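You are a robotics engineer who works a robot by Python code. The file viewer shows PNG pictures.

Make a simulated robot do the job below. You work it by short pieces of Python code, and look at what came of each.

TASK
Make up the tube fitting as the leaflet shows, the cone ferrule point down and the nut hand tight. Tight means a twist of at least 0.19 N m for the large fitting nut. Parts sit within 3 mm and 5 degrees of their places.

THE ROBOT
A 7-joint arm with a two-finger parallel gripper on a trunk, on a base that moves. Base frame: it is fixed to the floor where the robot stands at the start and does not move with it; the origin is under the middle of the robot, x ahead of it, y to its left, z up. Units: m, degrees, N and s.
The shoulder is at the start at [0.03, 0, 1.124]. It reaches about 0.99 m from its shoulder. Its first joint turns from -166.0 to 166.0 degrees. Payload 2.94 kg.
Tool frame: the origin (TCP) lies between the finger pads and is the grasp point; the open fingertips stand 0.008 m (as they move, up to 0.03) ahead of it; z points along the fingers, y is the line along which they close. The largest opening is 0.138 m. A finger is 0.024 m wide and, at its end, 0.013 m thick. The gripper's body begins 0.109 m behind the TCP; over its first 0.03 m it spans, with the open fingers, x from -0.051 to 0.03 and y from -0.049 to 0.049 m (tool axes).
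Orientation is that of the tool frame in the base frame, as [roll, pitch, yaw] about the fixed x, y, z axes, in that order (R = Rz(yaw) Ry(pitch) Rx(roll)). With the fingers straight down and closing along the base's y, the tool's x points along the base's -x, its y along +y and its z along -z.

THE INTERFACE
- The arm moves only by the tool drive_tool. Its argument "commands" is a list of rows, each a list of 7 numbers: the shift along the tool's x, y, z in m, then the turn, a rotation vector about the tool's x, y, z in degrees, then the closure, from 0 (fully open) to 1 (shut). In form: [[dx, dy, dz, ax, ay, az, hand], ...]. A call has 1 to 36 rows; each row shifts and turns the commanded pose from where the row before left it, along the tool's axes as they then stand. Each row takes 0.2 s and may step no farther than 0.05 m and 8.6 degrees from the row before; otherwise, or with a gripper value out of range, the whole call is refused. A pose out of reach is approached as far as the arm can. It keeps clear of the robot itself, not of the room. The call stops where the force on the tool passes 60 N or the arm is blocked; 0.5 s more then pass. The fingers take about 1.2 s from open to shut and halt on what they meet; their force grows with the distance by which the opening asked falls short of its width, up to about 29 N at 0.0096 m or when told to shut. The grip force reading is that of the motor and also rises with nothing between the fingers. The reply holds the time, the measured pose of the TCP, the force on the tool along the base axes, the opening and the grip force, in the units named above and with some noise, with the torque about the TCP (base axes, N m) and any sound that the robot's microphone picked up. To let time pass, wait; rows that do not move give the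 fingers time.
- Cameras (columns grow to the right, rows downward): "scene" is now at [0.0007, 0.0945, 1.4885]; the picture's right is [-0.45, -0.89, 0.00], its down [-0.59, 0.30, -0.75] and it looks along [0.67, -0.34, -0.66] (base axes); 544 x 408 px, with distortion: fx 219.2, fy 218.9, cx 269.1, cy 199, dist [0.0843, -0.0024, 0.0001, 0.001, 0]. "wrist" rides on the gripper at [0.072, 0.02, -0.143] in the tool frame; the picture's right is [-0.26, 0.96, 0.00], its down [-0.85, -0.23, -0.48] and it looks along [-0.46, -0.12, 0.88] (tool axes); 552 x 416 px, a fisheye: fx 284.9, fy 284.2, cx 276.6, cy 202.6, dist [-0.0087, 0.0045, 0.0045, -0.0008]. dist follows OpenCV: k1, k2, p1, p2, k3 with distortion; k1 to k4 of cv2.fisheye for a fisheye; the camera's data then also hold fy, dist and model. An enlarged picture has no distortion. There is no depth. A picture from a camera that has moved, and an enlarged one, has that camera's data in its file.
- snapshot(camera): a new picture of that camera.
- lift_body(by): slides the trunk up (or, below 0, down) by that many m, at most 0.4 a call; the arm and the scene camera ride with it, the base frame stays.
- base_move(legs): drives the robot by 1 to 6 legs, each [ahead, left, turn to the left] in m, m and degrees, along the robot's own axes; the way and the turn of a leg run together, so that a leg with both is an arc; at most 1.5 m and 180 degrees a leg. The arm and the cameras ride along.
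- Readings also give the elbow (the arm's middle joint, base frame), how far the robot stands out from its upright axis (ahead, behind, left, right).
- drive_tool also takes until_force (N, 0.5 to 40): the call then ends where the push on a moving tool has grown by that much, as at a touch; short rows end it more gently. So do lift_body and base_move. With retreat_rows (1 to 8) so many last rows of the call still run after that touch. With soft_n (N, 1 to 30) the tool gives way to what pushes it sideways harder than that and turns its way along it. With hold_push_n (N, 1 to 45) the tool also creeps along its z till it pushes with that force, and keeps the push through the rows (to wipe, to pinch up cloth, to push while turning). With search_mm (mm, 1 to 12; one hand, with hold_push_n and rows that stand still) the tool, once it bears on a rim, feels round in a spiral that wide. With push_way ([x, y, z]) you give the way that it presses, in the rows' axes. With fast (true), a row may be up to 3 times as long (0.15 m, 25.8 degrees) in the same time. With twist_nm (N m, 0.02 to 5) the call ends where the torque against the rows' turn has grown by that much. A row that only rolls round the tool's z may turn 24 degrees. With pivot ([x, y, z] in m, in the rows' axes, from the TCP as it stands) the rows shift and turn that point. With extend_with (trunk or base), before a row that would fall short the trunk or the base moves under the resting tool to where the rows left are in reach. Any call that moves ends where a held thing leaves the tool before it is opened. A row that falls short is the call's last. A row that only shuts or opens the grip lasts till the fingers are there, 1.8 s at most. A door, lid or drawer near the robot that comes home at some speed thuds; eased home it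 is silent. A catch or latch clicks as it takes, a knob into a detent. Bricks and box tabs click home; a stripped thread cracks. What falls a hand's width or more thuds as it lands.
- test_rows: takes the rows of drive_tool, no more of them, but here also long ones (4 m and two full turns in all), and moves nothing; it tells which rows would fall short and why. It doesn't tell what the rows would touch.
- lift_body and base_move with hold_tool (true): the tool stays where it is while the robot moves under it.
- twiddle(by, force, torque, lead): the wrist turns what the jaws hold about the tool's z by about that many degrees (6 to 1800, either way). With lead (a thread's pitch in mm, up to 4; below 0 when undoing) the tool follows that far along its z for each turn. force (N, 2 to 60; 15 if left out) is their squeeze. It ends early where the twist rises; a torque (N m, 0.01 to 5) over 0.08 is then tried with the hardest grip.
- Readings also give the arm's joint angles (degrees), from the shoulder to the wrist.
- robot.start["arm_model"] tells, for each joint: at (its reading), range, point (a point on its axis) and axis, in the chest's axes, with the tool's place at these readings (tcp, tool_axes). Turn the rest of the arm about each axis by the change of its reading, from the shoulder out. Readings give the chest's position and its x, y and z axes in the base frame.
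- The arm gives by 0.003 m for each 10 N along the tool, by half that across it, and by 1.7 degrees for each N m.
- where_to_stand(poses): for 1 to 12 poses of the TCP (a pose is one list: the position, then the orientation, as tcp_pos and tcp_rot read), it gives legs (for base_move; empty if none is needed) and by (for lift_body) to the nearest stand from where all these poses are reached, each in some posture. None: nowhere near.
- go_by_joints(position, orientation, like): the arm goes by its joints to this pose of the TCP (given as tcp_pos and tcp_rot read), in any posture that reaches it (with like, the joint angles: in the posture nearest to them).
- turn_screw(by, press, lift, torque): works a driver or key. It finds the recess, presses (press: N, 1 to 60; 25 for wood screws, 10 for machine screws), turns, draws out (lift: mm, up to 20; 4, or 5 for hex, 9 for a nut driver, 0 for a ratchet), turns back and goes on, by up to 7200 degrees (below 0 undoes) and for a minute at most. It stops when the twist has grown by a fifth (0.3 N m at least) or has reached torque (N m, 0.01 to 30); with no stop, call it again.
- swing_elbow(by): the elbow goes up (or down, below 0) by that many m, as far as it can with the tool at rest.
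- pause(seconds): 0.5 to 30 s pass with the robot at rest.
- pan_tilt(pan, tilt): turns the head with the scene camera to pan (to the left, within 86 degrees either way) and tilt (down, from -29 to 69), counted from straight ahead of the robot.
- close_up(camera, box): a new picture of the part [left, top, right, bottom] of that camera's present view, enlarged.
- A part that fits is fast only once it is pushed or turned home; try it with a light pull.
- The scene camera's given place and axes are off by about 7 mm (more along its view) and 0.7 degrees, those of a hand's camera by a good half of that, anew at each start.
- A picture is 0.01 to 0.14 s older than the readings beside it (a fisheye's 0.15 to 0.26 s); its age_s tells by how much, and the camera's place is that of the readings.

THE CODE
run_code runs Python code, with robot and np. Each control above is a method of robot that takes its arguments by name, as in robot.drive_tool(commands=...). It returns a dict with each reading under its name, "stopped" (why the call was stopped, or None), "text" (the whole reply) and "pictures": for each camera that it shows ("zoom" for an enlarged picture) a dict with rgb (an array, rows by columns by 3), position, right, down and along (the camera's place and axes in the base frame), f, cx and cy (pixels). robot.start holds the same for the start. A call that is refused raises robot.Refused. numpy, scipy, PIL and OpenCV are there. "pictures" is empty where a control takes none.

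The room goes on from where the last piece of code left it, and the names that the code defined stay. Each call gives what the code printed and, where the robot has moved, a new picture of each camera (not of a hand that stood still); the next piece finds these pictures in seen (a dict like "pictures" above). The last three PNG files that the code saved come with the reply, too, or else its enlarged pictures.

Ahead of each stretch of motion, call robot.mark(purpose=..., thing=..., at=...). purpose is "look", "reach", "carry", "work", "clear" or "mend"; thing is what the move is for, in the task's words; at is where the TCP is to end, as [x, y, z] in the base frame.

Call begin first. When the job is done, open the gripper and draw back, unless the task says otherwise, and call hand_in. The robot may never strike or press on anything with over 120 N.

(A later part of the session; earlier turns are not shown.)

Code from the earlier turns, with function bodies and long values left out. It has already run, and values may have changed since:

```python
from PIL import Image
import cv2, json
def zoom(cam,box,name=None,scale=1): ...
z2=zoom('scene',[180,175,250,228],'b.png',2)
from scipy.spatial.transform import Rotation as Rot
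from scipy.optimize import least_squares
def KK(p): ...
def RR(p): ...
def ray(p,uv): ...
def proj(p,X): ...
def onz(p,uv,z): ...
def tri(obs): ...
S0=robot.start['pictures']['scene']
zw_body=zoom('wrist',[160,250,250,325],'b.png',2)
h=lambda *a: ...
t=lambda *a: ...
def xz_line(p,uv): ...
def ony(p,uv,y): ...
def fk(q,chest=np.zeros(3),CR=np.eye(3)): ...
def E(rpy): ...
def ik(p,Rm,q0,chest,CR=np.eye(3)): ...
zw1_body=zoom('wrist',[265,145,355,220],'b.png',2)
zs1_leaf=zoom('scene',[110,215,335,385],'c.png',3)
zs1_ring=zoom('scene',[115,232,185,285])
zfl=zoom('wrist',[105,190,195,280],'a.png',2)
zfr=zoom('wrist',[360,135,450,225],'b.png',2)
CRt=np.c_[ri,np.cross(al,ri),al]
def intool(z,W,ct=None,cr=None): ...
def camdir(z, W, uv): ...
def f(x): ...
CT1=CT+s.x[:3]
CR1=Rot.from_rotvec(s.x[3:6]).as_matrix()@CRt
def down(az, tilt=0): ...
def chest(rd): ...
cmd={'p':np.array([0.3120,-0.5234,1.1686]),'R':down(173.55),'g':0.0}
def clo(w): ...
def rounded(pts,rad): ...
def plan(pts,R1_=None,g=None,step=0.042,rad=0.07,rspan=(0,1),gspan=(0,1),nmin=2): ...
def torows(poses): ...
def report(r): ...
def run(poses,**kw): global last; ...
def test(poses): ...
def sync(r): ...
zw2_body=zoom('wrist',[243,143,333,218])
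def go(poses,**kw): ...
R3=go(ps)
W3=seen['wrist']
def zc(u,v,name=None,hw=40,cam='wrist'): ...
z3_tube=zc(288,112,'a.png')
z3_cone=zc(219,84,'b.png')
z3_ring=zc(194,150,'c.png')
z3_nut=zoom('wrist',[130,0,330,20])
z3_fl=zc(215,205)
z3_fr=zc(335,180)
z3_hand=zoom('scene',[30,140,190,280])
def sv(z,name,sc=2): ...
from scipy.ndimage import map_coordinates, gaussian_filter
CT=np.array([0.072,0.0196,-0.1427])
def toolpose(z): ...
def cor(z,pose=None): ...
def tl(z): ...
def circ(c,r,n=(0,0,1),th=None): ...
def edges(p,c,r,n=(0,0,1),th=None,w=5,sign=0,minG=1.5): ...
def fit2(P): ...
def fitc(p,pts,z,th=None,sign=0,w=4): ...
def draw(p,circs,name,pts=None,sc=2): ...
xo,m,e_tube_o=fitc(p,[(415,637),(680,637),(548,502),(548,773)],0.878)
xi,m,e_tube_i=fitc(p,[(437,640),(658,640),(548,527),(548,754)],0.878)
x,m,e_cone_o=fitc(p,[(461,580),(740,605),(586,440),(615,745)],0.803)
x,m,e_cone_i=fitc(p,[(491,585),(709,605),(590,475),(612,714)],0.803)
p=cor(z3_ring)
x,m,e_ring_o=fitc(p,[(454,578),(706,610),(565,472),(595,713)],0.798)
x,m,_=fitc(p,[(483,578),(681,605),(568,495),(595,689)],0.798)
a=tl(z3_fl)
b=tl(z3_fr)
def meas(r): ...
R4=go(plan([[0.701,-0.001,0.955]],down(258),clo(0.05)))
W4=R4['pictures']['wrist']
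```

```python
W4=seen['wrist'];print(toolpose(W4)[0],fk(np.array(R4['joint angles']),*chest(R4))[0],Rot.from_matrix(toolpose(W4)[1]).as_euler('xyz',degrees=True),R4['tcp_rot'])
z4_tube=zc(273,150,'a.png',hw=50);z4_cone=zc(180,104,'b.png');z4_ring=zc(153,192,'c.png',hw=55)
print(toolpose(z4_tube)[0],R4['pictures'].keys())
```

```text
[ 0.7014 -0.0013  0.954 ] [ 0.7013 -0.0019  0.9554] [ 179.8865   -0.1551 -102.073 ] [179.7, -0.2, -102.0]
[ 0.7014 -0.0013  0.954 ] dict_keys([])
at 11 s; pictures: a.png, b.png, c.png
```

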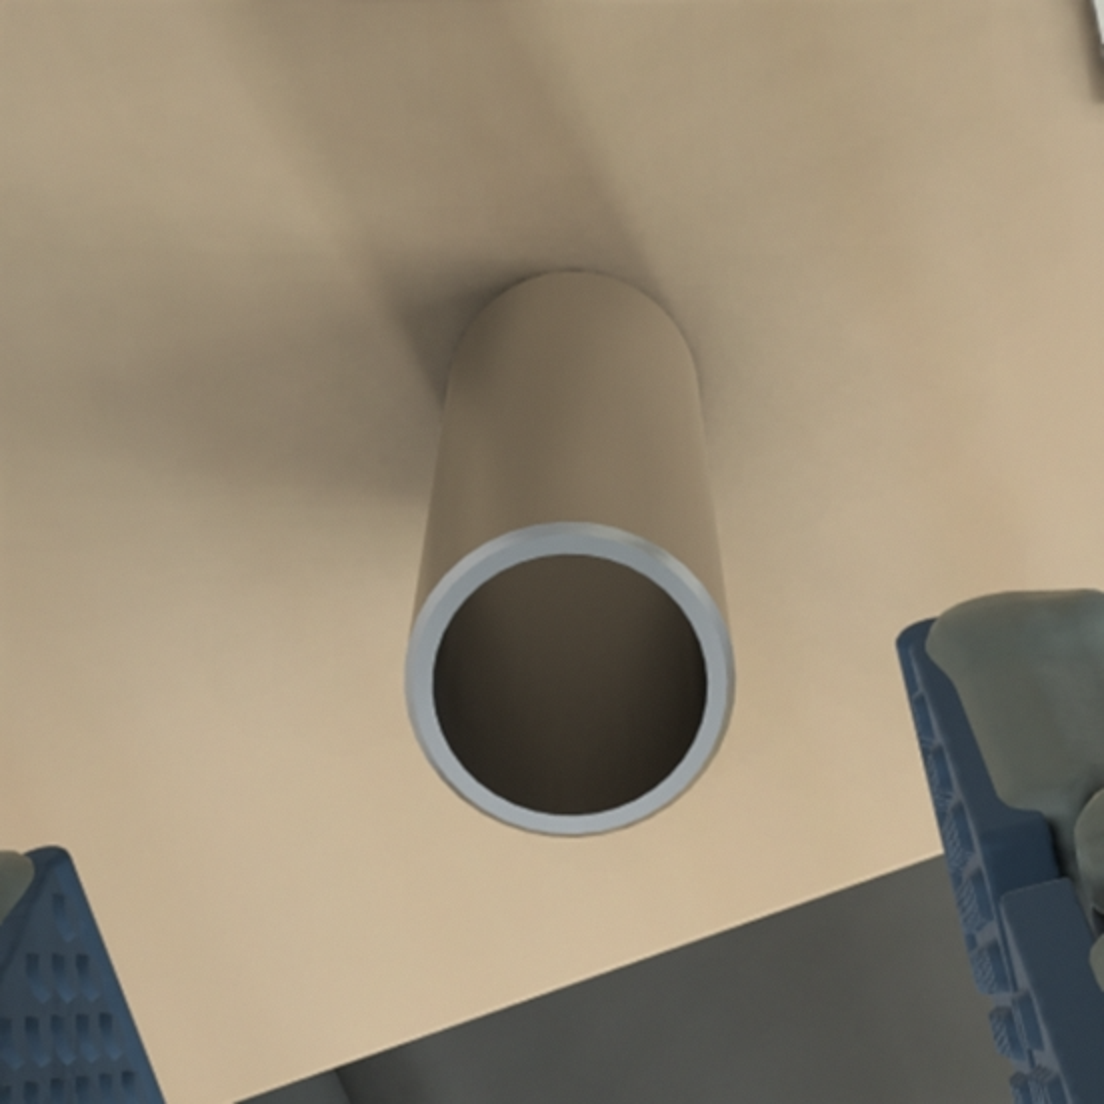

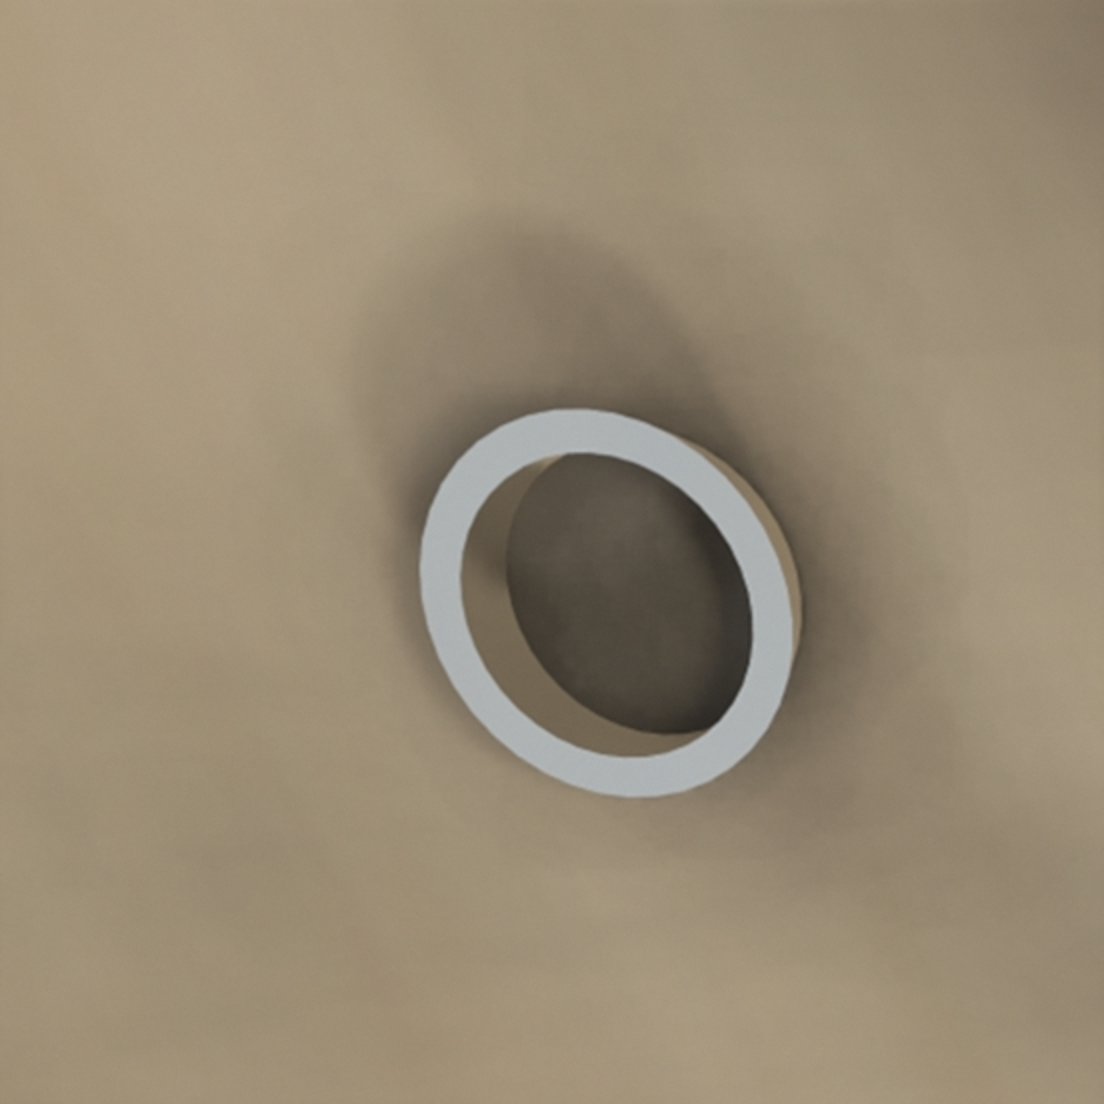

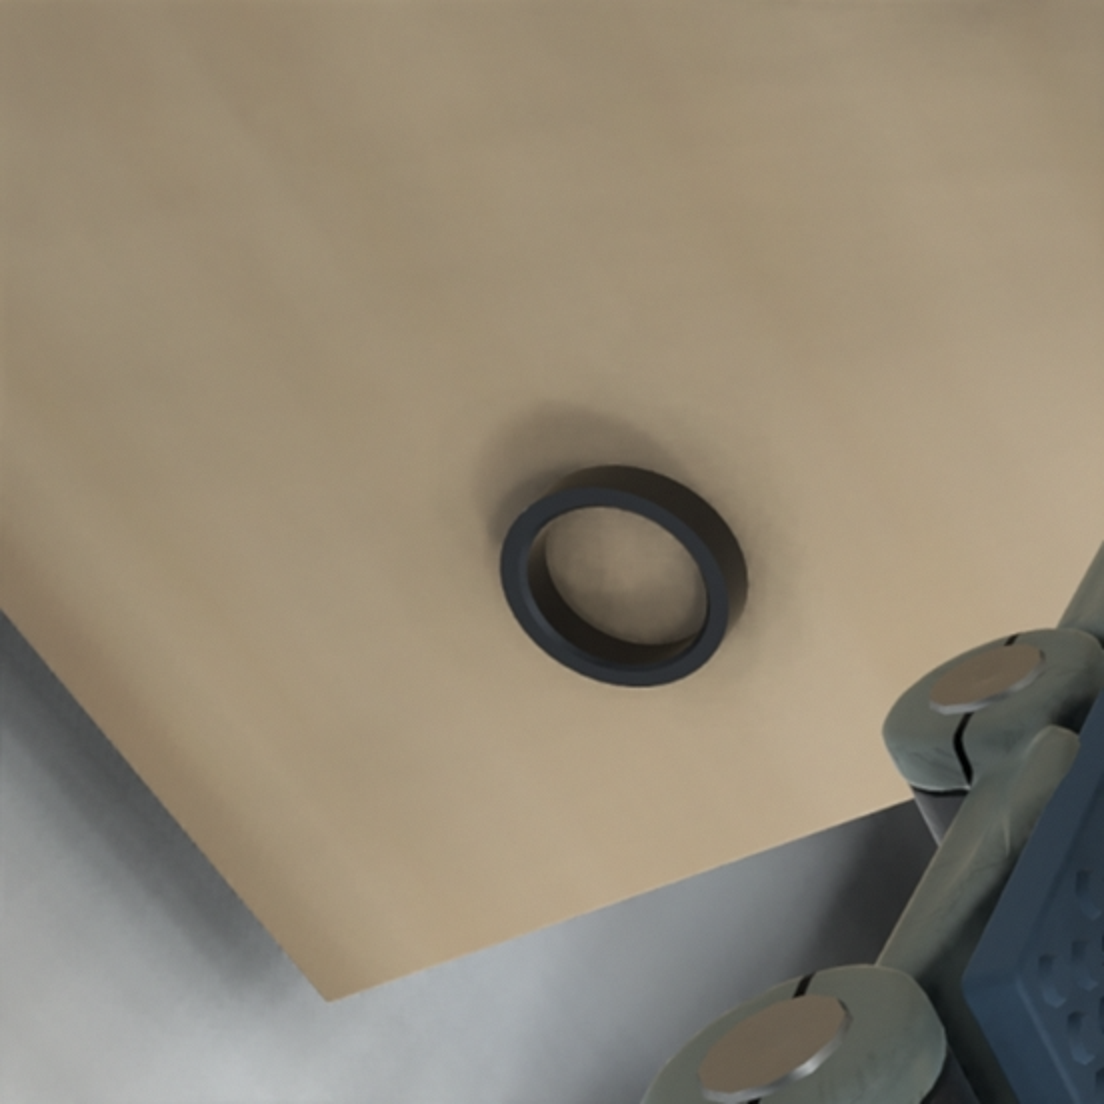

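```python
def multi(obs,z0):
    x0,_=fit2(onz(obs[0][0],obs[0][1],z0))
    def f(x): return np.concatenate([(np.linalg.norm(onz(p,e,x[2])[:,:2]-x[:2],axis=1)-x[3])*1000 for p,e in obs])
    s=least_squares(f,[x0[0],x0[1],z0,x0[2]],loss='soft_l1',f_scale=0.3,x_scale=1e-3);return s.x,np.median(np.abs(s.fun))
def zscale(o1,o2):
    z=0.8;r1=fit2(onz(*o1,z))[0][2]/(o1[0]['position'][2]-z);r2=fit2(onz(*o2,z))[0][2]/(o2[0]['position'][2]-z)
    z=(r1*o1[0]['position'][2]-r2*o2[0]['position'][2])/(r1-r2);return z,fit2(onz(*o1,z))[0],fit2(onz(*o2,z))[0]
_,m,e4_tube_i=fitc(cor(z4_tube),[(433,683),(707,683),(572,554),(572,815)],0.885)
_,m,e4_tube_o=fitc(cor(z4_tube),[(405,680),(735,680),(572,521),(572,836)],0.885)
_,m,e4_cone_o=fitc(cor(z4_cone),[(420,572),(793,635),(578,408),(636,797)],0.81)
_,m,e4_cone_i=fitc(cor(z4_cone),[(461,578),(753,630),(582,453),(630,757)],0.81)
_,m,e4_ring_o=fitc(cor(z4_ring),[(501,565),(728,605),(595,488),(636,687)],0.805)
for n,(a,b,c,d) in dict(tube_i=(z3_tube,e_tube_i,z4_tube,e4_tube_i),tube_o=(z3_tube,e_tube_o,z4_tube,e4_tube_o),cone_o=(z3_cone,e_cone_o,z4_cone,e4_cone_o),cone_i=(z3_cone,e_cone_i,z4_cone,e4_cone_i),ring=(z3_ring,e_ring_o,z4_ring,e4_ring_o)).items():
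    print(n,multi([(cor(a),b),(cor(c),d)],0.85),zscale((cor(a),b),(cor(c),d)))
for zt in (0.79,0.795,0.8,0.805):
    print(zt,fit2(onz(cor(z4_tube),[h(*u) for u in [(447,385),(463,335),(500,293),(575,270),(640,288),(682,332),(699,385)]],zt)),
      fit2(onz(cor(z4_cone),[h(*u) for u in [(560,458),(520,505),(507,565),(525,640),(580,707),(640,732),(690,732)]],zt)),
      fit2(onz(cor(z4_ring),[h(*u) for u in [(560,481),(615,465),(680,483),(730,530),(748,585),(742,615)]],zt)))
```

```text
tube_i (array([ 0.6999, -0.0006,  0.8815,  0.0103]), np.float64(0.5478992043073194)) (np.float64(0.8808377216619901), array([ 0.7005, -0.001 ,  0.0103]), array([0.6994, 0.0001, 0.0103]))
tube_o (array([ 0.6999, -0.0007,  0.8807,  0.0125]), np.float64(0.5372302652734677)) (np.float64(0.8802193153057352), array([ 0.7005, -0.0011,  0.0125]), array([0.6994, 0.0001, 0.0125]))
cone_o (array([ 0.772 , -0.0796,  0.8006,  0.0166]), np.float64(0.1410017672709724)) (np.float64(0.8109702973336341), array([ 0.7699, -0.0795,  0.0161]), array([ 0.7682, -0.0789,  0.0161]))
cone_i (array([ 0.7721, -0.0795,  0.8004,  0.013 ]), np.float64(0.1531628251745642)) (np.float64(0.8117144573594497), array([ 0.7697, -0.0795,  0.0126]), array([ 0.768 , -0.0788,  0.0126]))
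ring (array([ 0.8664, -0.0072,  0.7991,  0.0164]), np.float64(0.2793004633302142)) (np.float64(0.8023752535216297), array([ 0.8651, -0.008 ,  0.0162]), array([ 0.8641, -0.0074,  0.0162]))
0.79 (array([0.6999, 0.0009, 0.0129]), np.float64(0.01876090466186066)) (array([ 0.7716, -0.0792,  0.013 ]), np.float64(0.06166778637281718)) (array([ 0.8669, -0.0064,  0.0164]), np.float64(0.03585733929780885))
0.795 (array([ 0.6993, -0.0002,  0.0127]), np.float64(0.018731521923161937)) (array([ 0.7699, -0.079 ,  0.0128]), np.float64(0.06121013962596955)) (array([ 0.8636, -0.0074,  0.0161]), np.float64(0.0357183893098436))
0.8 (array([ 0.6987, -0.0013,  0.0125]), np.float64(0.018695050782011405)) (array([ 0.7681, -0.0788,  0.0126]), np.float64(0.06075220427129678)) (array([ 0.8602, -0.0084,  0.0159]), np.float64(0.03557671285431448))
0.805 (array([ 0.6981, -0.0024,  0.0123]), np.float64(0.018651112670442158)) (array([ 0.7663, -0.0786,  0.0124]), np.float64(0.06027591987416321)) (array([ 0.8569, -0.0094,  0.0156]), np.float64(0.035431570541866186))
at 11 s; pictures: none, as the robot has not moved
```

```python
z4_fl=zc(220,205);z4_fr=zc(330,182)
sv(z4_fl,'a.png');sv(z4_fr,'b.png')
_,m,e0_body=fitc(cor(zw_body),[(387,700),(585,720),(480,646),(495,779)],0.856);print(m)
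_,m,e1_body=fitc(cor(zw1_body),[(442,710),(670,703),(560,607),(553,807)],0.856);print(m)
x,m,e2_body=fitc(cor(zw2_body),[(437,696),(671,692),(556,592),(553,798)],0.856);print(m)
print(multi([(cor(zw_body),e0_body),(cor(zw1_body),e1_body),(cor(zw2_body),e2_body)],0.85))
draw(cor(zw2_body),[circ([x[0],x[1],0.856],x[2])],'c.png')
```

```text
0.0656845680955323
0.04374715322333009
0.06878513704589723
(array([ 0.4784, -0.5185,  0.854 ,  0.0163]), np.float64(0.5926981540641026))
at 11 s; pictures: a.png, b.png, c.png
```

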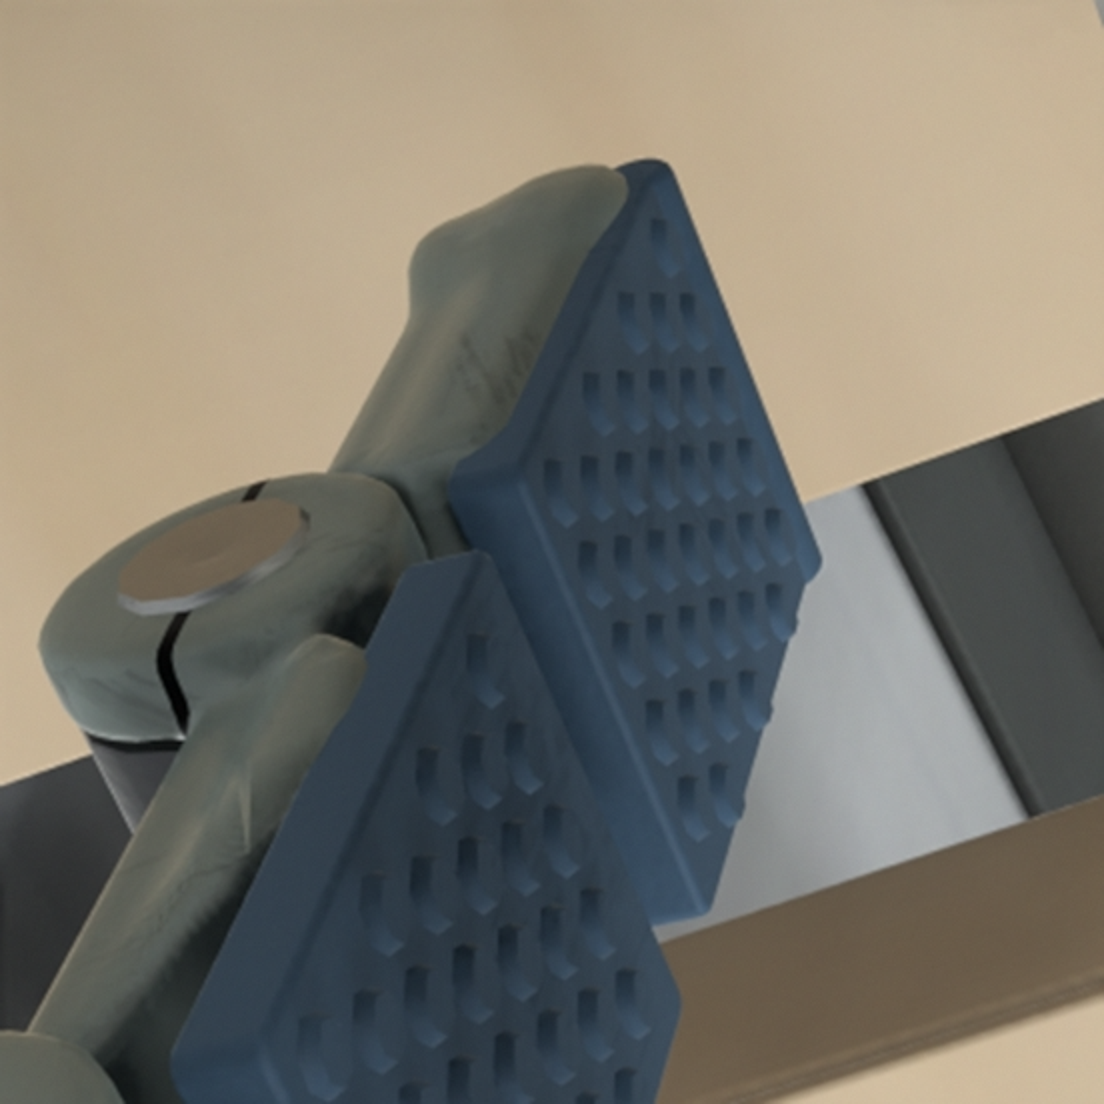

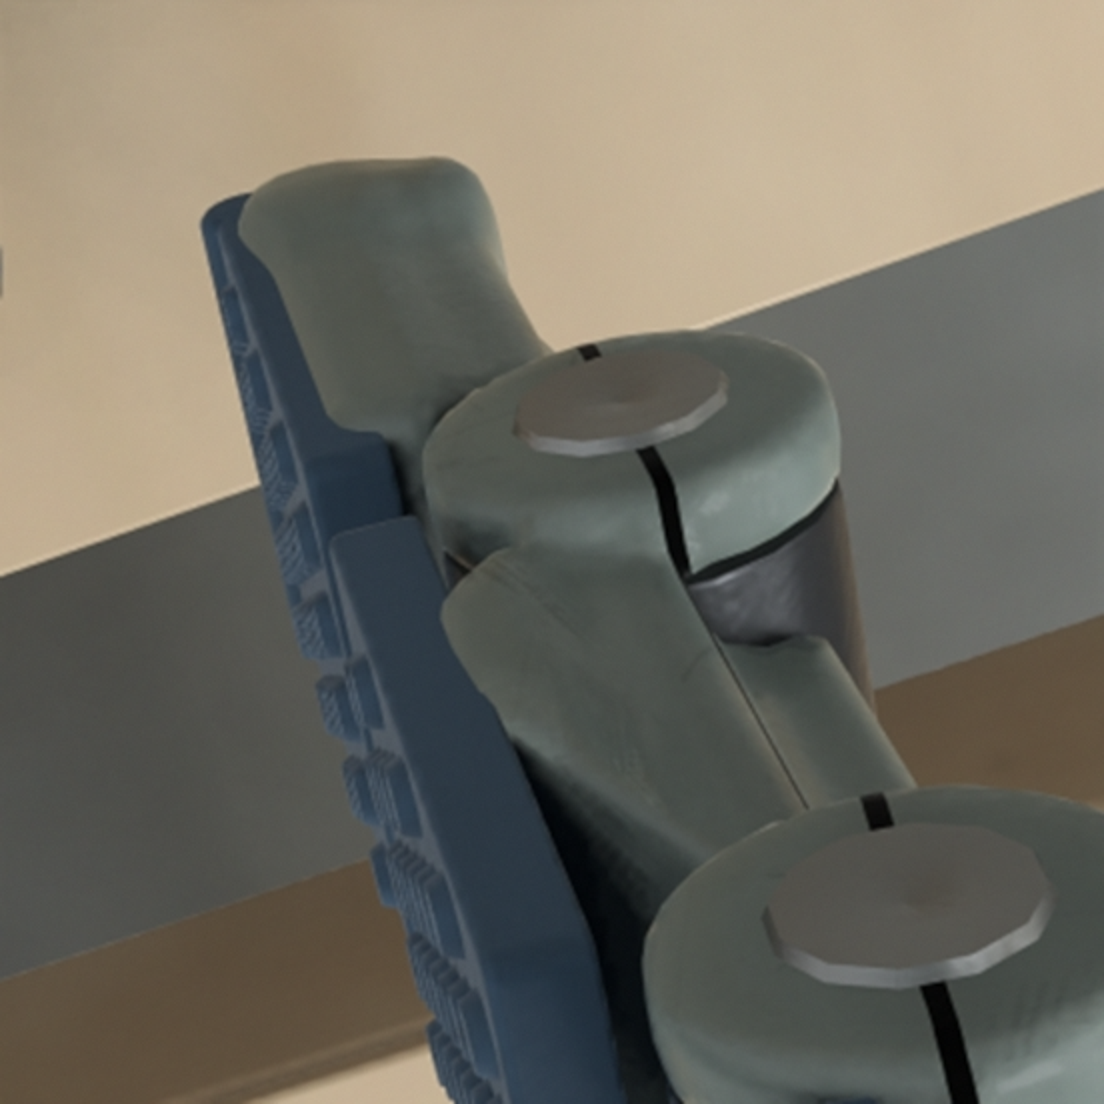

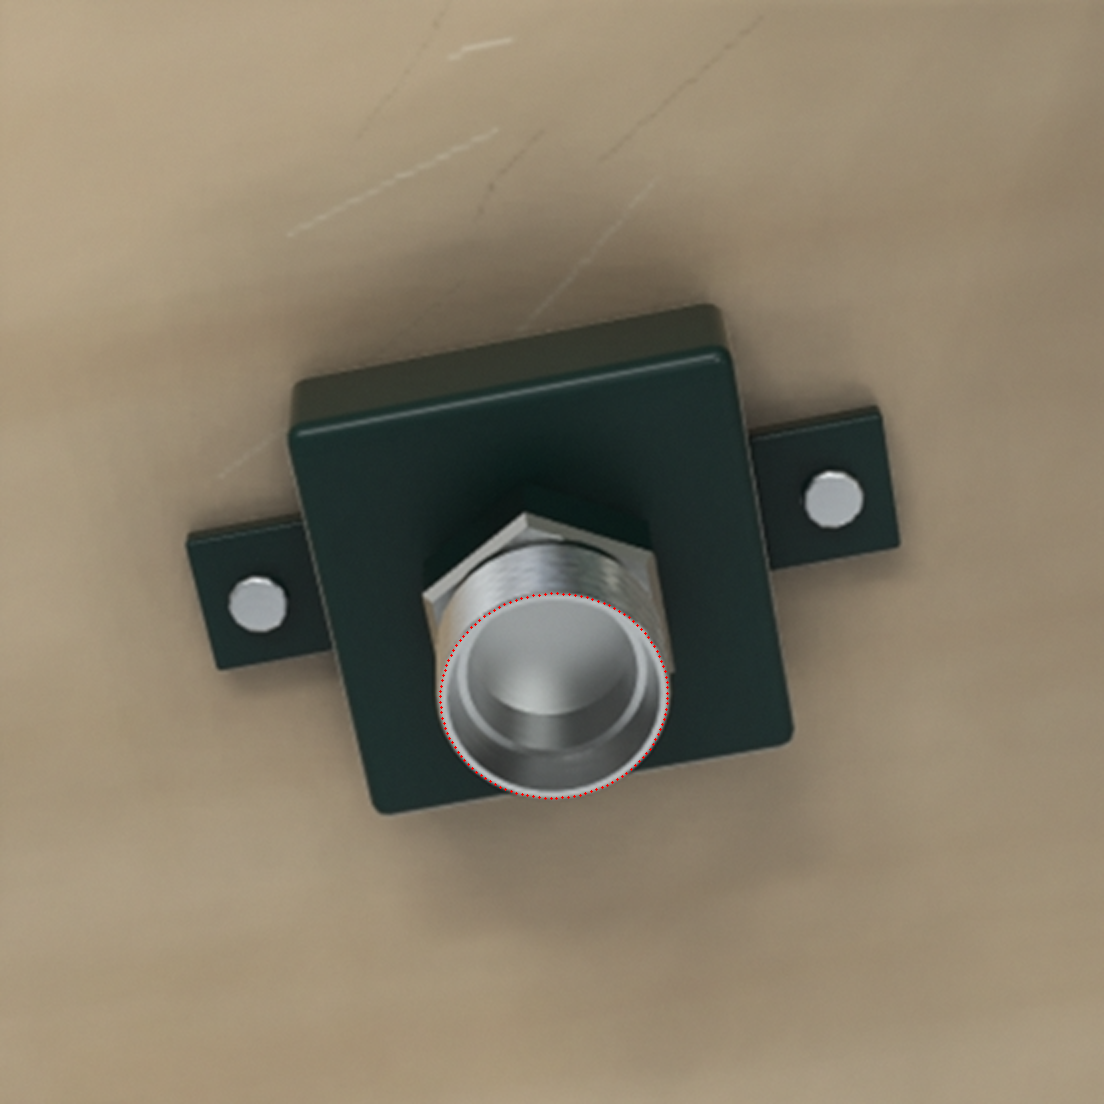

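```python
def cd(z,uv): return np.atleast_2d(ray(z,uv))@RR(z)
H=lambda L:np.array([h(*u) for u in L])
VIEW={};COBS=[];POBS=[]
def vid(z):
    k=tuple(np.round(np.r_[z['position'],z['along']],4));VIEW.setdefault(k,toolpose(z));return k
def addc(name,z,e,sig=0.5): 
    e=np.array(e); e=e[::max(1,len(e)//30)]; COBS.append((name,vid(z),cd(z,e),sig/z['f']))
def addp(name,z,uv,sig=1.0): POBS.append((name,vid(z),cd(z,uv)[0],sig/z['f']))
PAR=dict(tx=.7,ty=0.,tz=.881,tri=.0103,tro=.0125,tab=.795,cx=.77,cy=-.079,cz=.807,cro=.0162,cri=.0128,rx=.865,ry=-.008,rz=.803,rro=.0162,bx=.4784,by=-.5185,bz=.854,br=.0163)
CIR=dict(tube_i=lambda P:(P['tx'],P['ty'],P['tz'],P['tri']),tube_o=lambda P:(P['tx'],P['ty'],P['tz']-.0006,P['tro']),tube_b=lambda P:(P['tx'],P['ty'],P['tab']+.0006,P['tro']),
 cone_o=lambda P:(P['cx'],P['cy'],P['cz'],P['cro']),cone_i=lambda P:(P['cx'],P['cy'],P['cz'],P['cri']),cone_b=lambda P:(P['cx'],P['cy'],P['tab'],P['cri']),
 ring_o=lambda P:(P['rx'],P['ry'],P['rz'],P['rro']),ring_b=lambda P:(P['rx'],P['ry'],P['tab'],P['rro']),body=lambda P:(P['bx'],P['by'],P['bz'],P['br']))
for n,z,e in [('tube_i',z3_tube,e_tube_i),('tube_i',z4_tube,e4_tube_i),('tube_o',z3_tube,e_tube_o),('tube_o',z4_tube,e4_tube_o),('cone_o',z3_cone,e_cone_o),('cone_o',z4_cone,e4_cone_o),('cone_i',z3_cone,e_cone_i),('cone_i',z4_cone,e4_cone_i),('ring_o',z3_ring,e_ring_o),('ring_o',z4_ring,e4_ring_o),('body',zw_body,e0_body),('body',zw1_body,e1_body),('body',zw2_body,e2_body)]: addc(n,z,e)
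addc('tube_b',z4_tube,H([(447,385),(463,335),(500,293),(575,270),(640,288),(682,332),(699,385)]),.7)
addc('cone_b',z4_cone,H([(560,458),(520,505),(507,565),(525,640),(580,707),(640,732),(690,732)]),1.5)
addc('ring_b',z4_ring,H([(560,481),(615,465),(680,483),(730,530),(748,585),(742,615)]),1)
addp('scrL',zw_body,h(802,459));addp('scrL',zw1_body,h(805,495));addp('scrL',zw2_body,h(834,501))
addp('scrR',zw_body,h(318,516));addp('scrR',zw1_body,h(243,635));addp('scrR',zw2_body,h(258,606))
PTS=dict(scrL=[.485,-.473,.8],scrR=[.47,-.565,.8])
FING=[(0.1378,[cd(zfl,h(749,226)),cd(zfl,h(905,516)),cd(zfr,h(219,286)),cd(zfr,h(251,654))],[cd(zfl,h(246,596)),cd(zfr,h(797,433))]),
      (0.060,[cd(z3_fl,(329,94)),cd(z3_fl,(408.5,295)),cd(z3_fr,(109.5,112)),None],[cd(z3_fl,(96,290)),cd(z3_fr,(327,203))]),
      (0.0521,[cd(z4_fl,h(667,160)),cd(z4_fl,h(822,562)),cd(z4_fr,h(200,214)),None],[cd(z4_fl,h(212,551)),cd(z4_fr,h(622,396))])]
def BA(sp=0.0003,sr=0.03):
    global CT1,CR1,VP
    keys=list(PAR);vk=list(VIEW);pk=list(PTS)
    x0=np.r_[np.zeros(6),[PAR[k] for k in keys],np.zeros(6*len(vk)),np.ravel([PTS[k] for k in pk]),0.0118,0.015,np.ravel([[w/2,0.02,w/2+.012,-0.01] for w,_,_ in FING])]
    def un(x):
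        i=6;P=dict(zip(keys,x[i:i+len(keys)]));i+=len(keys);V=x[i:i+6*len(vk)].reshape(-1,6);i+=6*len(vk);Q=dict(zip(pk,x[i:i+3*len(pk)].reshape(-1,3)));i+=3*len(pk)
        return CT+x[:3],Rot.from_rotvec(x[3:6]).as_matrix()@CRt,P,V,Q,x[i:i+2],x[i+2:].reshape(-1,4)
    def f(x):
        ct,cr,P,V,Q,fx,F=un(x);res=[x[:3]/0.004,x[3:6]/np.radians(0.4),(V[:,:3]/sp).ravel(),(V[:,3:]/np.radians(sr)).ravel()];C={}
        for k,v in zip(vk,V):
            pt,Rt=VIEW[k];Rt=Rot.from_rotvec(v[3:]).as_matrix()@Rt;C[k]=(pt+v[:3]+Rt@ct,Rt@cr)
        for n,k,d,sg in COBS:
            o,M=C[k];cx,cy,cz,r_=CIR[n](P);D=d@M.T;s=(cz-o[2])/D[:,2];X=o+D*s[:,None];res.append((np.hypot(X[:,0]-cx,X[:,1]-cy)-r_)/(s*sg))
        for n,k,d,sg in POBS:
            o,M=C[k];v=Q[n]-o;res.append(np.cross(v/np.linalg.norm(v),M@d)/sg)
        for (w,tips,caps),(hy,tz,cy,cz) in zip(FING,F):
            res.append([(hy-w/2)/0.0005])
            if w>0.137: res.append([(tz-0.008)/0.0007])
            for d,(sx,sy) in zip(tips,[(1,-1),(-1,-1),(1,1),(-1,1)]):
                if d is not None: res.append(np.cross(np.array([sx*fx[0],sy*hy,tz])-ct,cr@d[0])/0.00025)
            for d,sy in zip(caps,(-1,1)): res.append(np.cross(np.array([fx[1],sy*cy,cz])-ct,cr@d[0])/0.0002)
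        res.append([(fx[0]-0.0118)/0.0003])
        return np.concatenate(res)
    s=least_squares(f,x0,x_scale=1e-3,loss='soft_l1',f_scale=2);ct,cr,P,V,Q,fx,F=un(s.x);sd=np.sqrt(np.diag(np.linalg.pinv(s.jac.T@s.jac)))
    print('cam',s.x[:3]*1000,np.degrees(s.x[3:6]),'sd',sd[:3]*1000,np.degrees(sd[3:6]),'cost',s.cost,len(s.fun))
    print({k:round(float(v),5) for k,v in P.items()});print(np.c_[V[:,:3]*1000,np.degrees(V[:,3:])].round(2));print(Q,fx);print(F)
    CT1,CR1=ct,cr;PAR.update(P);PTS.update(Q);VP=dict(zip(vk,V))
BA()
```

```text
cam [2.3715 5.4697 1.5719] [ 0.2422 -0.5329  0.2394] sd [0.5467 0.3162 1.1469] [0.0694 0.1062 0.0747] cost 327.7439890048531 567
{'tx': 0.70043, 'ty': 0.00092, 'tz': 0.88205, 'tri': 0.01032, 'tro': 0.01248, 'tab': 0.79989, 'cx': 0.76959, 'cy': -0.07689, 'cz': 0.81098, 'cro': 0.0161, 'cri': 0.01261, 'rx': 0.86362, 'ry': -0.00655, 'rz': 0.80725, 'rro': 0.01612, 'bx': 0.47379, 'by': -0.51942, 'bz': 0.8756, 'br': 0.01614}
[[-0.77 -0.33  0.04 -0.08  0.27 -0.05]
 [ 0.77  0.33 -0.04  0.03 -0.    0.05]
 [-2.67 -0.08 11.17 -0.1  -0.06 -0.03]
 [ 2.43  1.29 -0.33  0.03 -0.01  0.01]
 [ 0.   -0.75 -0.36 -0.02  0.01 -0.01]]
{'scrL': array([ 0.4813, -0.4743,  0.8216]), 'scrR': array([ 0.4693, -0.5649,  0.825 ])} [0.0119 0.0131]
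[[ 0.0689  0.0079  0.0832 -0.0274]
 [ 0.0302  0.028   0.0441 -0.0067]
 [ 0.0261  0.0287  0.0401 -0.0061]]
at 11 s; pictures: none, as the robot has not moved
```

```python
def fitn(p,e,r,c0):
    D=np.atleast_2d(ray(p,e));o=np.array(p['position'])
    def f(x):
        n=np.r_[x[3:5],1.];s=((x[:3]-o)@n)/(D@n);return (np.linalg.norm(o+D*s[:,None]-x[:3],axis=1)-r)*1000
    s=least_squares(f,np.r_[c0,0,0],x_scale=1e-3,loss='cauchy',f_scale=0.05);return s.x[:3],np.degrees(s.x[3:]),np.median(np.abs(s.fun))
for n,z,e,r_,c in [('tube_i',z3_tube,e_tube_i,.0103,[.7,0,.88]),('tube_i',z4_tube,e4_tube_i,.0103,[.7,0,.88]),('cone_o',z3_cone,e_cone_o,.0162,[.77,-.08,.81]),('cone_o',z4_cone,e4_cone_o,.0162,[.77,-.08,.81]),('cone_i',z3_cone,e_cone_i,.0127,[.77,-.08,.81]),('cone_i',z4_cone,e4_cone_i,.0127,[.77,-.08,.81]),('ring_o',z3_ring,e_ring_o,.0162,[.865,0,.8]),('ring_o',z4_ring,e4_ring_o,.0162,[.865,0,.8]),('body',zw_body,e0_body,.0163,[.478,-.52,.85]),('body',zw1_body,e1_body,.0163,[.478,-.52,.85]),('body',zw2_body,e2_body,.0163,[.478,-.52,.85])]:
    print(n,fitn(z,e,r_,c))
COBS=[(n,k,d,sg*(6 if n=='body' else 3 if n in('tube_o','ring_o') else 1.5)) for n,k,d,sg in COBS]
BA()
```

```text
tube_i (array([ 0.7056, -0.0002,  0.8835]), array([-0.1681,  0.2242]), np.float64(0.010671187880495307))
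tube_i (array([0.7039, 0.0002, 0.8827]), array([-0.2112, -0.0556]), np.float64(0.008352933289629272))
cone_o (array([ 0.7758, -0.0781,  0.8086]), array([-0.6231, -0.0364]), np.float64(0.014464503094181388))
cone_o (array([ 0.7737, -0.0782,  0.8098]), array([-0.148 ,  0.1247]), np.float64(0.018919448000628836))
cone_i (array([ 0.7758, -0.0781,  0.8086]), array([-0.3688, -0.4758]), np.float64(0.017711392857275472))
cone_i (array([ 0.7736, -0.0782,  0.81  ]), array([-0.0065, -0.0182]), np.float64(0.013229635905344025))
ring_o (array([ 0.8702, -0.0067,  0.8044]), array([-0.3816, -0.172 ]), np.float64(0.017290436647289173))
ring_o (array([ 0.8683, -0.007 ,  0.8048]), array([-0.0958,  0.1407]), np.float64(0.024437777320328313))
body (array([ 0.4946, -0.5341,  0.8434]), array([ 0.3354, -0.1181]), np.float64(0.03078026833497685))
body (array([ 0.4678, -0.5233,  0.8779]), array([ 0.2128, -0.5923]), np.float64(0.03670747182122139))
body (array([ 0.4726, -0.5213,  0.8746]), array([1.3265, 0.0011]), np.float64(0.037879451835018396))
cam [0.9276 4.0135 0.7904] [-0.1177  0.0414 -0.0439] sd [0.5496 0.3457 1.1457] [0.0805 0.1112 0.0706] cost 43.93673281008661 567
{'tx': 0.69979, 'ty': -0.00041, 'tz': 0.88316, 'tri': 0.01026, 'tro': 0.0124, 'tab': 0.79734, 'cx': 0.76957, 'cy': -0.07823, 'cz': 0.80928, 'cro': 0.01618, 'cri': 0.01267, 'rx': 0.86352, 'ry': -0.00713, 'rz': 0.80468, 'rro': 0.01616, 'bx': 0.47937, 'by': -0.51872, 'bz': 0.85568, 'br': 0.01659}
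[[-0.69  0.1   0.06 -0.02  0.03 -0.02]
 [ 0.69 -0.1  -0.06  0.02 -0.03  0.02]
 [ 0.02  0.1   0.05  0.   -0.01  0.01]
 [ 0.49  0.37  0.13  0.02 -0.03  0.01]
 [-0.53 -0.57 -0.19 -0.03  0.03 -0.01]]
{'scrL': array([ 0.4844, -0.4715,  0.8036]), 'scrR': array([ 0.4744, -0.5656,  0.8031])} [0.0119 0.0132]
[[ 0.0688  0.008   0.0824 -0.0284]
 [ 0.0302  0.0283  0.0437 -0.0075]
 [ 0.0261  0.0291  0.0398 -0.0069]]
at 11 s; pictures: none, as the robot has not moved
```

```python
BA(0.0007,0.08)
def snap(cam='wrist'): return robot.snapshot(camera=cam)['pictures'][cam]
def meas(r,W=None):
    p,Rm,_=fk(np.array(r['joint angles']),*chest(r));ps_=[p,np.array(r['tcp_pos'])];Rs=[Rm,E(r['tcp_rot'])]
    a,b=toolpose(snap() if W is None else W);ps_.append(a);Rs.append(b)
    return np.mean(ps_,0),Rot.from_matrix(Rs).mean().as_matrix()
def vpose(z):
    k=vid(z);pt,Rt=VIEW[k];v=VP[k];return pt+v[:3],Rot.from_rotvec(v[3:]).as_matrix()@Rt
eul=lambda M:Rot.from_matrix(M).as_euler('xyz',degrees=True).round(2)
print(vpose(z4_tube)[0],eul(vpose(z4_tube)[1]),meas(R4)[0],eul(meas(R4)[1]))
cmd['p']=vpose(z4_tube)[0];cmd['R']=meas(R4)[1]
tg=[PAR['tx'],PAR['ty'],0.8845]
robot.mark(purpose='reach',thing='tube',at=[round(float(v),4) for v in tg])
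R5=go(plan([tg],down(258),clo(0.038),step=0.025))
W5=snap();print(toolpose(W5)[0],eul(toolpose(W5)[1]),eul(meas(R5)[1]))
z5_tube=zc(272,185,'a.png',hw=60)
```

```text
cam [1.3414 4.3424 1.1765] [-0.0222 -0.1443  0.0084] sd [0.6296 0.4004 1.1565] [0.0981 0.1574 0.0786] cost 29.594988625112023 567
{'tx': 0.70011, 'ty': 0.00021, 'tz': 0.88204, 'tri': 0.0103, 'tro': 0.01246, 'tab': 0.79775, 'cx': 0.76977, 'cy': -0.0777, 'cz': 0.80935, 'cro': 0.01617, 'cri': 0.01266, 'rx': 0.86367, 'ry': -0.00675, 'rz': 0.80527, 'rro': 0.01615, 'bx': 0.4796, 'by': -0.51928, 'bz': 0.85758, 'br': 0.01657}
[[-0.66  0.09  0.06 -0.07  0.1  -0.04]
 [ 0.66 -0.09 -0.06  0.07 -0.05  0.04]
 [-0.13  0.13  0.28 -0.02 -0.03  0.  ]
 [ 0.62  0.43  0.03  0.04 -0.04  0.01]
 [-0.47 -0.58 -0.31 -0.05  0.05 -0.02]]
{'scrL': array([ 0.485 , -0.4723,  0.8053]), 'scrR': array([ 0.4748, -0.5661,  0.8052])} [0.0119 0.0132]
[[ 0.0688  0.008   0.0825 -0.0281]
 [ 0.0301  0.0282  0.0438 -0.0073]
 [ 0.0261  0.0289  0.0398 -0.0067]]
[ 0.702  -0.0014  0.9539] [ 179.92   -0.07 -102.04] [ 0.7018 -0.0012  0.955 ] [ 179.79   -0.2  -102.06]
t 13.1 stopped None pos [0.7014, 0.0012, 0.8845] dpos mm [1.3 1.  0. ] drot [ 0.06 -0.22  0.3 ] F [-0.1, 0.5, -1.2] T [-0.02, 0.01, -0.01] w 0.0371 ff 0.2 q [-31.7, 54.0, -2.2, 86.2, 2.6, 39.5, -56.4] elbow [0.4676, -0.0945, 1.4045] chest [0.1557, -0.2232, 1.2207]
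   > joints allow a turn about the tool's z of: [270.0, -150.0]
[ 0.7012 -0.0013  0.885 ] [-179.62   -0.01 -101.56] [-179.69    0.06 -101.63]
at 13 s; pictures: scene, wrist, a.png
```

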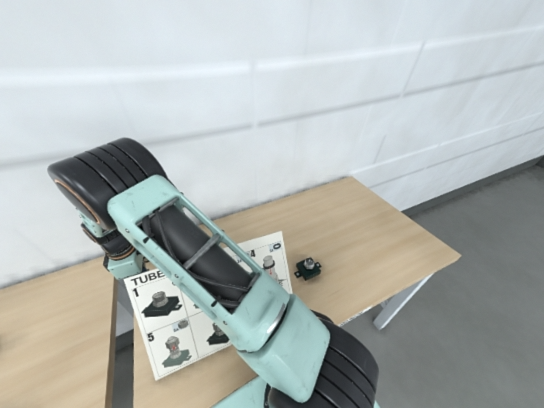

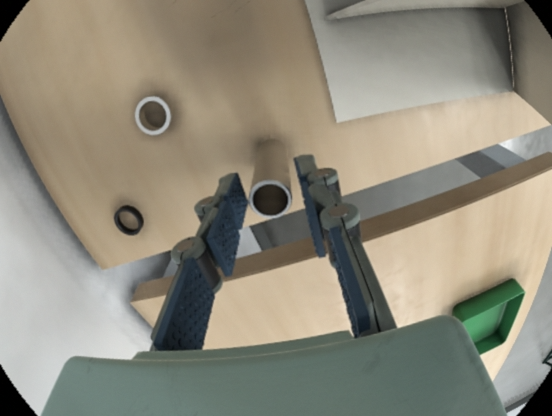

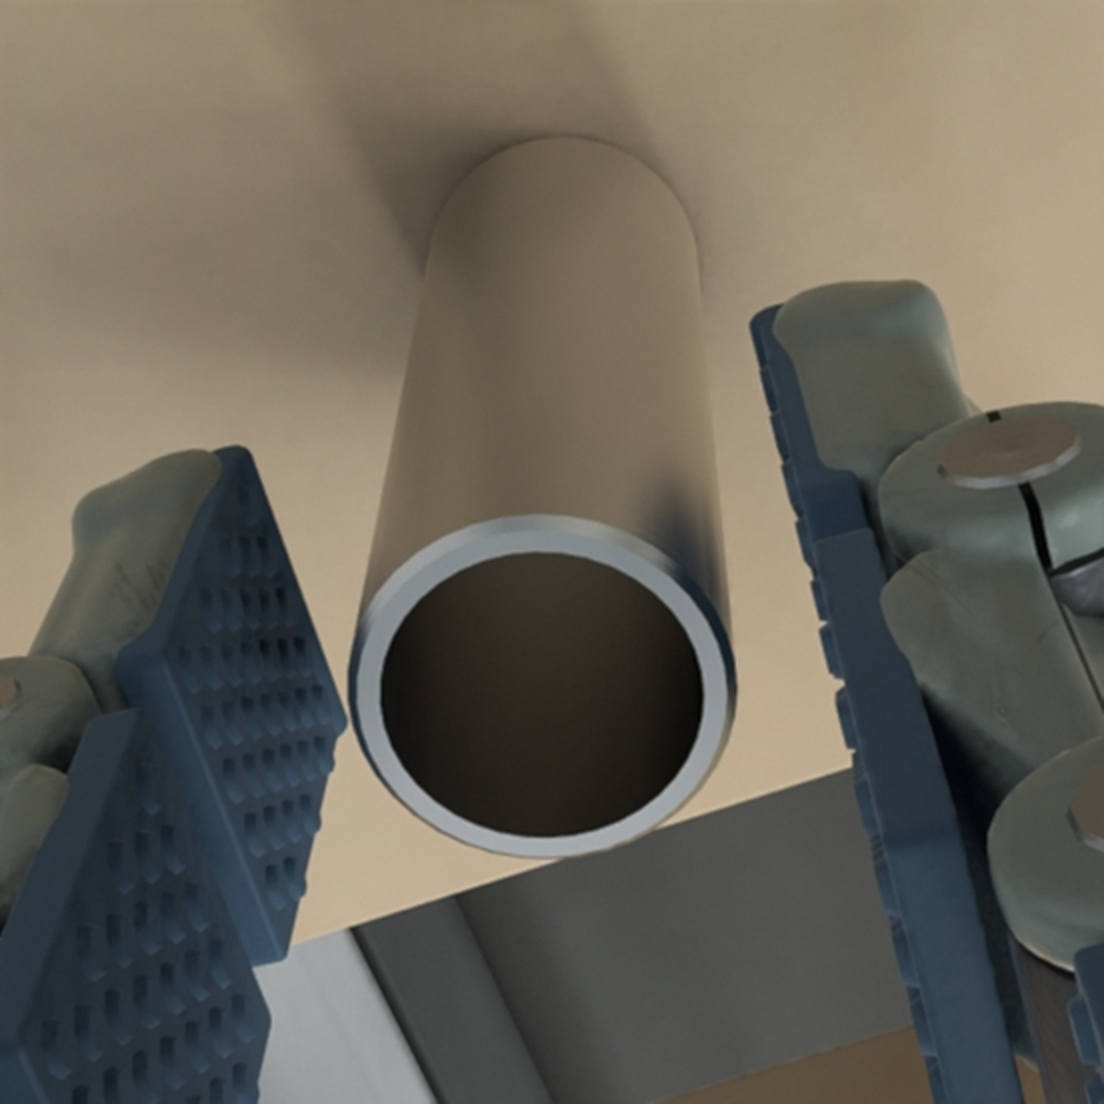

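```python
_,m,e5_tube_i=fitc(cor(z5_tube),[(381,693),(704,693),(543,552),(543,837)],0.882)
print('tube top in tool',fitn(tl(z5_tube),e5_tube_i,PAR['tri'],[0,0,0]))
z5_tb=zc(271,160,'a.png',hw=40);z5_cone=zc(153,116,'b.png');z5_ring=zc(128,220,'c.png',hw=55)
FING.append((0.0371,[cd(z5_tube,h(247,446)),cd(z5_tube,h(347,724)),cd(z5_tube,h(749,319)),None],[None,None]))
FING.pop()
a=tl(z5_tube);print(onz(a,H([(247,446),(347,724),(749,319)]),0.0298))
```

```text
tube top in tool (array([0.0006, 0.0008, 0.0011]), array([-0.1204,  0.2826]), np.float64(0.008247897805893287))
[[ 0.0116 -0.0189  0.0298]
 [-0.0122 -0.0189  0.0298]
 [ 0.0115  0.0186  0.0298]]
at 13 s; pictures: a.png, b.png, c.png
```

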